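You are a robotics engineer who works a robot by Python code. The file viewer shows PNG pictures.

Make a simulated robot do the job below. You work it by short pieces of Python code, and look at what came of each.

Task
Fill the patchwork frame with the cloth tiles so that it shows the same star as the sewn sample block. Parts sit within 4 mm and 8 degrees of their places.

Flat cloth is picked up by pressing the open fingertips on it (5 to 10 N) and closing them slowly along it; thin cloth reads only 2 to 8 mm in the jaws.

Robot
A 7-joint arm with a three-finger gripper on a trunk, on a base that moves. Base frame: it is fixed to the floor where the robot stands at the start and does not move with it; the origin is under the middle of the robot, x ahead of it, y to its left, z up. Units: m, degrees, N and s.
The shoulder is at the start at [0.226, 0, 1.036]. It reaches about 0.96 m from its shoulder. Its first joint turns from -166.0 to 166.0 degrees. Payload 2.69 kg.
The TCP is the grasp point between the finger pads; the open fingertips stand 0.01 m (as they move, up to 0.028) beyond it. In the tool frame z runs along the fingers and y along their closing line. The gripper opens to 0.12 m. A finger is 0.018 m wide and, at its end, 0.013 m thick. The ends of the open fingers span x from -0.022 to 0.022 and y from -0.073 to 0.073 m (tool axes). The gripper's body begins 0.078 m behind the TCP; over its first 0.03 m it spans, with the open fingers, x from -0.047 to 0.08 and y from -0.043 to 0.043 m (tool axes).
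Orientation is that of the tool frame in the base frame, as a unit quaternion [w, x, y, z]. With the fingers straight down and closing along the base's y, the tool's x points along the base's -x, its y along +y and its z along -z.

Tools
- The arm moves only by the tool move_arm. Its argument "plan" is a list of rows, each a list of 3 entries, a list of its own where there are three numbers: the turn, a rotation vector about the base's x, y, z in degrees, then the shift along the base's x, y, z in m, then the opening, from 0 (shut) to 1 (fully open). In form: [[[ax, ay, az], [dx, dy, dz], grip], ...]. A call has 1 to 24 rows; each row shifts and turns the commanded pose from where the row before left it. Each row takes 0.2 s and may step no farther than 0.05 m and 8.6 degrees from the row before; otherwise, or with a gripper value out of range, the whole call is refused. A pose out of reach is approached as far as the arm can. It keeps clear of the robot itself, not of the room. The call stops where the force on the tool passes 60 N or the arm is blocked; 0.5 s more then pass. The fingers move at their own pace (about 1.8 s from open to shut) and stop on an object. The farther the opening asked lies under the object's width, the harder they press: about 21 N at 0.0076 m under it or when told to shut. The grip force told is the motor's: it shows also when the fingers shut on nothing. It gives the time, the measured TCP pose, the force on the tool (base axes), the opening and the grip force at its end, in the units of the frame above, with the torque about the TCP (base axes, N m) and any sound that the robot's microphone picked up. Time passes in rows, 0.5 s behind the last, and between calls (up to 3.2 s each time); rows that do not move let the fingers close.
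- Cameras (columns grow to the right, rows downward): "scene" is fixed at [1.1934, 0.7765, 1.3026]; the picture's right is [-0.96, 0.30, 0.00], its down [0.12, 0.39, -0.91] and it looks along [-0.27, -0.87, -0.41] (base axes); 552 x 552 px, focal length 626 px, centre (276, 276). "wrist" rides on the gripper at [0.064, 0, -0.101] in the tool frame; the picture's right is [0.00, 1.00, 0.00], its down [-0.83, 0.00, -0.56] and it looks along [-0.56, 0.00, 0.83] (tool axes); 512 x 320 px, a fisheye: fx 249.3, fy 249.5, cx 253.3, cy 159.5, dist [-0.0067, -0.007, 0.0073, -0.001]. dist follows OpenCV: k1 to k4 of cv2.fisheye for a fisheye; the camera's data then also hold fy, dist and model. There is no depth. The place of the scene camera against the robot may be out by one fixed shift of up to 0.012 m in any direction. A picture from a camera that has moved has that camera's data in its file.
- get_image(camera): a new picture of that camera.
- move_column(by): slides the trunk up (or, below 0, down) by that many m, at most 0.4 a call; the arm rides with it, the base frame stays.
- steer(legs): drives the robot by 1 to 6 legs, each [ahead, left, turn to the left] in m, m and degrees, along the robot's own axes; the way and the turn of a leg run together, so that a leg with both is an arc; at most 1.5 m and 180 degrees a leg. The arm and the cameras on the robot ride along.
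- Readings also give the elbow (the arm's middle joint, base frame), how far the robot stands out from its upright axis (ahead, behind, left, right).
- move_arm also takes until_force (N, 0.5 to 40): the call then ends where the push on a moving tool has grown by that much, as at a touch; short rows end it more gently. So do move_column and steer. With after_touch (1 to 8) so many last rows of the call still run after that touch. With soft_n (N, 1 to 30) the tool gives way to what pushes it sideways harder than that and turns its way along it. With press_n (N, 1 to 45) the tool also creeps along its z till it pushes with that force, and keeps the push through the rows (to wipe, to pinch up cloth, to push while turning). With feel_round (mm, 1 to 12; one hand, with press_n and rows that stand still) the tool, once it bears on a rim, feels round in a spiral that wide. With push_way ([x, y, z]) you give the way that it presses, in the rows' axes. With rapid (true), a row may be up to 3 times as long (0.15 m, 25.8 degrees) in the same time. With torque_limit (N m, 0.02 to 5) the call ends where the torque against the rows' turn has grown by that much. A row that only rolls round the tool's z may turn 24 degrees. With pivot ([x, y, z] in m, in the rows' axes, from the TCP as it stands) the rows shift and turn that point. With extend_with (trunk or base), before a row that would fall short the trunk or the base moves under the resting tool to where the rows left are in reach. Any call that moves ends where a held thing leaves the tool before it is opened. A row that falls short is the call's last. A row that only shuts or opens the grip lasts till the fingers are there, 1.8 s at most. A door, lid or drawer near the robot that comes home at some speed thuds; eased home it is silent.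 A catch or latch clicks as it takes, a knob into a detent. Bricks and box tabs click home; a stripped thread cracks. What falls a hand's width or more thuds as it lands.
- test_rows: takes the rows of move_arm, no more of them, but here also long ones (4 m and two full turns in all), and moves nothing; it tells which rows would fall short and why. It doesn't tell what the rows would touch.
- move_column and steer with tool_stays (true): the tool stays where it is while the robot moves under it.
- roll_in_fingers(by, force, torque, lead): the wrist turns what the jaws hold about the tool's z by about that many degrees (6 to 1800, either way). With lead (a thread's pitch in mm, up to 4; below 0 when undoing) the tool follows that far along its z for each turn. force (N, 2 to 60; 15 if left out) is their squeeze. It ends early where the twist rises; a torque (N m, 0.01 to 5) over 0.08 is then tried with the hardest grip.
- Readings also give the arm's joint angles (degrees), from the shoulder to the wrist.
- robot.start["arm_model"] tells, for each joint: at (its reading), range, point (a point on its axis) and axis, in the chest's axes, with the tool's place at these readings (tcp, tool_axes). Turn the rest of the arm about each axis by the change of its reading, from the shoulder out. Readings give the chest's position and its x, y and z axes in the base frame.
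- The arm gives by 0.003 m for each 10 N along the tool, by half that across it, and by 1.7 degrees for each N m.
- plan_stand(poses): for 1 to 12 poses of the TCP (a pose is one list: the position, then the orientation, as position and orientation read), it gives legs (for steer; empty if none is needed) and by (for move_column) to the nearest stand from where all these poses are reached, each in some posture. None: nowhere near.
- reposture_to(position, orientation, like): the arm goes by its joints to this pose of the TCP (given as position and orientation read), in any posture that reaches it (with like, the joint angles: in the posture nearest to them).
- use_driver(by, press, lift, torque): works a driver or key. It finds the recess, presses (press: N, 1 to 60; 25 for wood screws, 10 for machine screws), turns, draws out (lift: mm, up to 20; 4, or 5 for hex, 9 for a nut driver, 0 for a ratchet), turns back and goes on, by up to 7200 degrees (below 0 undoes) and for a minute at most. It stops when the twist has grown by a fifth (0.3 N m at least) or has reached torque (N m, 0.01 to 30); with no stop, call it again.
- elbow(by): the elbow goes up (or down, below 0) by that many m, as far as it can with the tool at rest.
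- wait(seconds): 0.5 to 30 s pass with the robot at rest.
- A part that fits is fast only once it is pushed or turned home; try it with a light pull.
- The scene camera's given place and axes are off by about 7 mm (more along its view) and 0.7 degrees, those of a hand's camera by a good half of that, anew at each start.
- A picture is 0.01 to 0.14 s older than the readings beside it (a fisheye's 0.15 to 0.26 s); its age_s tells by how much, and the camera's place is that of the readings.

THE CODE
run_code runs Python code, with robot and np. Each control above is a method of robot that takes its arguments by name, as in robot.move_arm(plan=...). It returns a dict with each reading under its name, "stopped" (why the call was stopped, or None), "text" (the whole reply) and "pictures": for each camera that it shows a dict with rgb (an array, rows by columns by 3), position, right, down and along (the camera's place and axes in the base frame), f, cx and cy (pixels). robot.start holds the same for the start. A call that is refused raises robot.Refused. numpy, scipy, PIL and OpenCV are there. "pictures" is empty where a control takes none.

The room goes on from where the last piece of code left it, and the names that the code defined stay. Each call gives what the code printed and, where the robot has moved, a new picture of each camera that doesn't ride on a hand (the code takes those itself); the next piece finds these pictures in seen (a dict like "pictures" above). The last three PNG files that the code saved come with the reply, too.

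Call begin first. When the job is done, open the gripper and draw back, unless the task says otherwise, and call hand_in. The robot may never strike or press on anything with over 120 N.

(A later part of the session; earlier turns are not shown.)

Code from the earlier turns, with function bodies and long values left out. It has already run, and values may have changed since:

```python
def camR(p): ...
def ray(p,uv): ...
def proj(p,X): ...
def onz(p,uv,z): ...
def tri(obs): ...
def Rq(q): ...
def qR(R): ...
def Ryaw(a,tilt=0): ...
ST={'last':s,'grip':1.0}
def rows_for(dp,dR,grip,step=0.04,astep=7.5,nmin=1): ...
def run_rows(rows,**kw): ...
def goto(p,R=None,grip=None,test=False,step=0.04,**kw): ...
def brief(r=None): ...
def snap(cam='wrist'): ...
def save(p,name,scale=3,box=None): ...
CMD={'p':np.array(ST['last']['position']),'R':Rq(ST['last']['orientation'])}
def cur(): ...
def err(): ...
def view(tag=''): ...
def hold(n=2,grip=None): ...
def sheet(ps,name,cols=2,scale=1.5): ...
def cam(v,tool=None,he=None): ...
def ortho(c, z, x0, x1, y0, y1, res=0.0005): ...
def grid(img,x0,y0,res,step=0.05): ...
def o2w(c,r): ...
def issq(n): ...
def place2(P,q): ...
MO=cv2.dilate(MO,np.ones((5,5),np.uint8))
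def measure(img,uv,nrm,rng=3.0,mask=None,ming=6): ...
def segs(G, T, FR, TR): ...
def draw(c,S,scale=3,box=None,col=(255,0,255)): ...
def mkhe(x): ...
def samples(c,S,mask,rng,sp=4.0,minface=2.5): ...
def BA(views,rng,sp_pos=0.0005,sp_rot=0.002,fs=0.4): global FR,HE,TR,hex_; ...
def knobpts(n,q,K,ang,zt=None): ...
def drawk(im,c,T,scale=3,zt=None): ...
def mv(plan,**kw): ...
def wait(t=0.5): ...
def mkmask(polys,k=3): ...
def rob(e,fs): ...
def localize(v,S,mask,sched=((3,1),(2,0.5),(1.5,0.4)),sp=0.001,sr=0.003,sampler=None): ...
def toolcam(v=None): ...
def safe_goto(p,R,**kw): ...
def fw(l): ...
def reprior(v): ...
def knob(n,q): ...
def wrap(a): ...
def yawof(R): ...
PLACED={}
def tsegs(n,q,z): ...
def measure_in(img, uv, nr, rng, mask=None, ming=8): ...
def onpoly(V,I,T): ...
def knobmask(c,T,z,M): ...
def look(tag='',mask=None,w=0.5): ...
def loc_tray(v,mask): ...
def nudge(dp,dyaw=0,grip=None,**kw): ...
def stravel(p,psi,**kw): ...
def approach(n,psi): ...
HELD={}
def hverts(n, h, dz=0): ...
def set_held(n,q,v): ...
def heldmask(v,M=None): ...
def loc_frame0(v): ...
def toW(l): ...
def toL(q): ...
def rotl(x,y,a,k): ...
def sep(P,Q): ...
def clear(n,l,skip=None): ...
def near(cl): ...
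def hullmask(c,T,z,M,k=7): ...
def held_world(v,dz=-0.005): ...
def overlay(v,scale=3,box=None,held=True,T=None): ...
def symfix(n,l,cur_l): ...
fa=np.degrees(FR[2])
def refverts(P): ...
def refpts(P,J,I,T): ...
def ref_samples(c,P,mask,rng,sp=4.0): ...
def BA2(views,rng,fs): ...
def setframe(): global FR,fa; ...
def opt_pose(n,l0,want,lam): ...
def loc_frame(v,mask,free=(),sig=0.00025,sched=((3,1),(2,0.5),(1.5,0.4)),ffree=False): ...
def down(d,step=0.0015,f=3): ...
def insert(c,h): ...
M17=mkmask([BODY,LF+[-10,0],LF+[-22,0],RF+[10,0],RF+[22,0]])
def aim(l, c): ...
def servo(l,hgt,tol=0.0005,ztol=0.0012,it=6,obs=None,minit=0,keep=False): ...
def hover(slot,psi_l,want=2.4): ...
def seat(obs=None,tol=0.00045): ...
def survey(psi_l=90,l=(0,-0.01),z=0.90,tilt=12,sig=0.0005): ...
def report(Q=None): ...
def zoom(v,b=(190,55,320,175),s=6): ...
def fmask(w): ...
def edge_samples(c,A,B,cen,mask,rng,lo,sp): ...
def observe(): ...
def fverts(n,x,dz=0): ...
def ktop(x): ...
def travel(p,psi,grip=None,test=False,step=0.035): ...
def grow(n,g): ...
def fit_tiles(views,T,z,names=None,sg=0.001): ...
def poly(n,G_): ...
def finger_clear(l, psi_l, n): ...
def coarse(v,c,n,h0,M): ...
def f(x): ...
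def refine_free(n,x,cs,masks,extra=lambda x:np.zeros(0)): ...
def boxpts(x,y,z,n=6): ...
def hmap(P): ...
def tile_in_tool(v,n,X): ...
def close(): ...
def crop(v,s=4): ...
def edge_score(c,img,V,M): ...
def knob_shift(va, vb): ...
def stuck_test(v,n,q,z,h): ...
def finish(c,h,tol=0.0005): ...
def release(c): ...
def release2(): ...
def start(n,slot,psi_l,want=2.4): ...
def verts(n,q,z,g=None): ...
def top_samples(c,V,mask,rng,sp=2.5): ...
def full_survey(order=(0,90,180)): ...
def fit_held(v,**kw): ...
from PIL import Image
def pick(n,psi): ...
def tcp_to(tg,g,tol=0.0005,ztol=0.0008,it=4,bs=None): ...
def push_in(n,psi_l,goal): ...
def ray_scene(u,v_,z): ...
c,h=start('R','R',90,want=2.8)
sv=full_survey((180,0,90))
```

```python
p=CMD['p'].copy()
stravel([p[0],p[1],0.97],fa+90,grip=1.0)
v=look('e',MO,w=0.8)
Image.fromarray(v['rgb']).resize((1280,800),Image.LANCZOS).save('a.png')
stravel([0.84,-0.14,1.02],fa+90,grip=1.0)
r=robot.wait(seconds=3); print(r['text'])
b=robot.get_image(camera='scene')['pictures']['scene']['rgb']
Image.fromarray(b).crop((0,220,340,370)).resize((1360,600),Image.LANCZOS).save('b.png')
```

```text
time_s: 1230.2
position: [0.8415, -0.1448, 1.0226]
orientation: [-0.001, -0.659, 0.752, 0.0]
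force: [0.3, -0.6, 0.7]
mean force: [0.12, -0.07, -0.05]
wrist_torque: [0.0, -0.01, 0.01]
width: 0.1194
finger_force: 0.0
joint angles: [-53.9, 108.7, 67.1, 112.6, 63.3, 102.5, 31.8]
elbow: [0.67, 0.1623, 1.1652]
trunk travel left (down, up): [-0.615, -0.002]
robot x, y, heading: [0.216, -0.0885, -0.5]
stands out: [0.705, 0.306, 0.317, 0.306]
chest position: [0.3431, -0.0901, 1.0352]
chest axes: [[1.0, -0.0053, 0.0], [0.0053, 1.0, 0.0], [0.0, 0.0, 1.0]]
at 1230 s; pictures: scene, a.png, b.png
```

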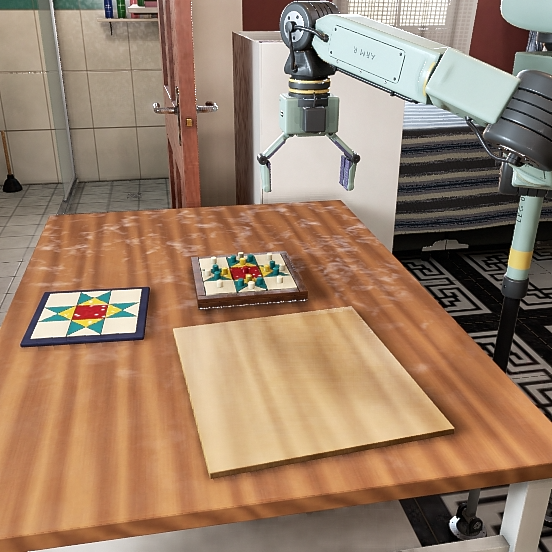

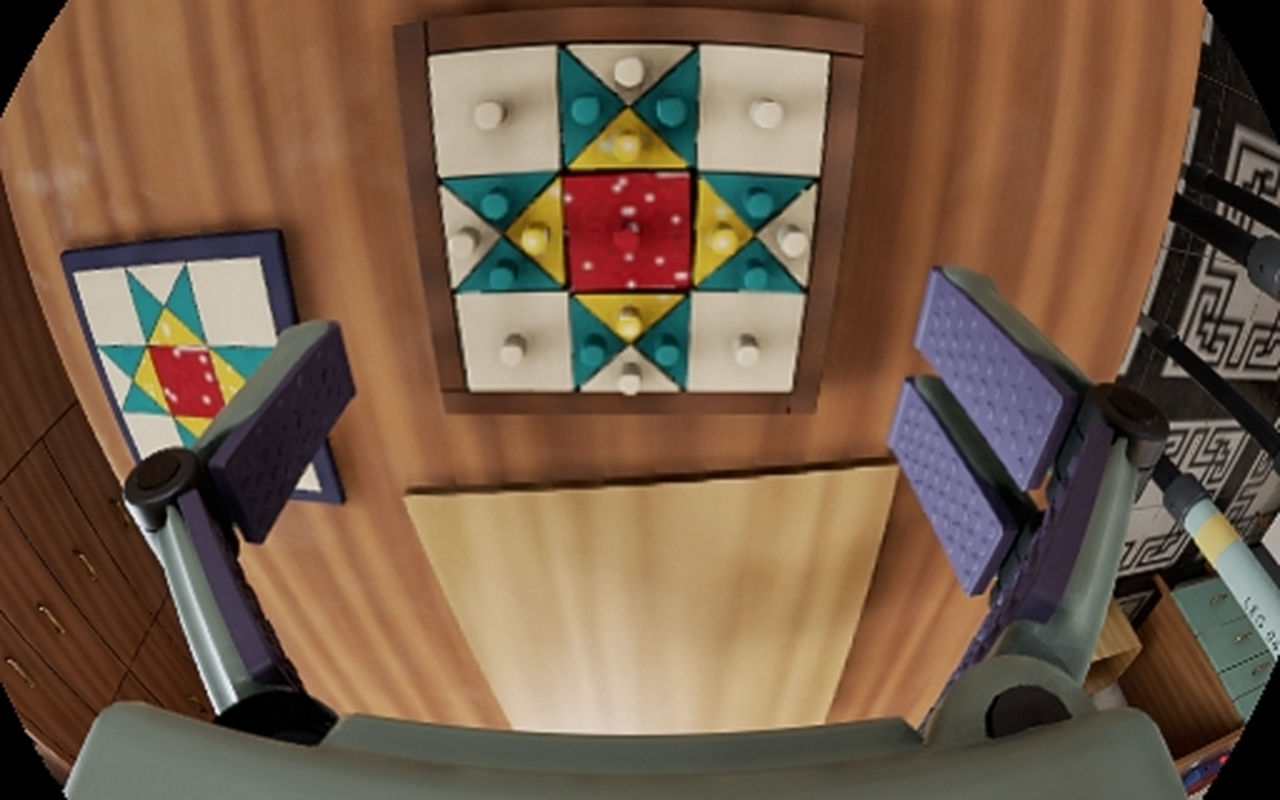

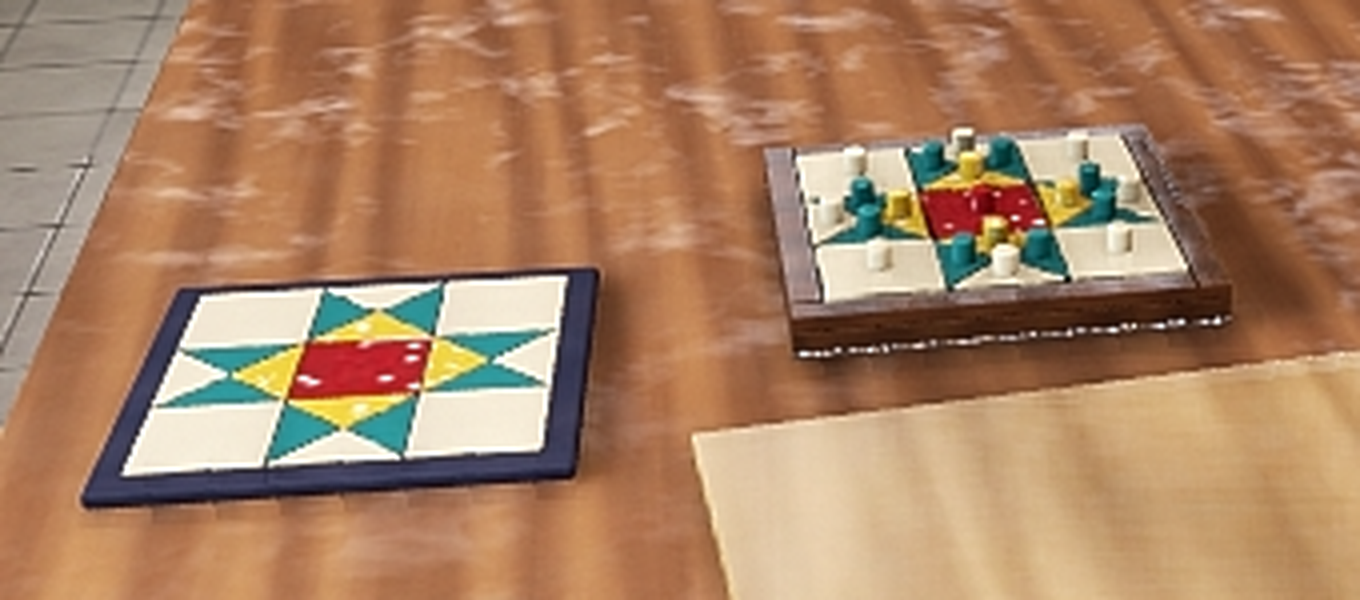

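Request:
hand_in()

```text
Handed in.
```

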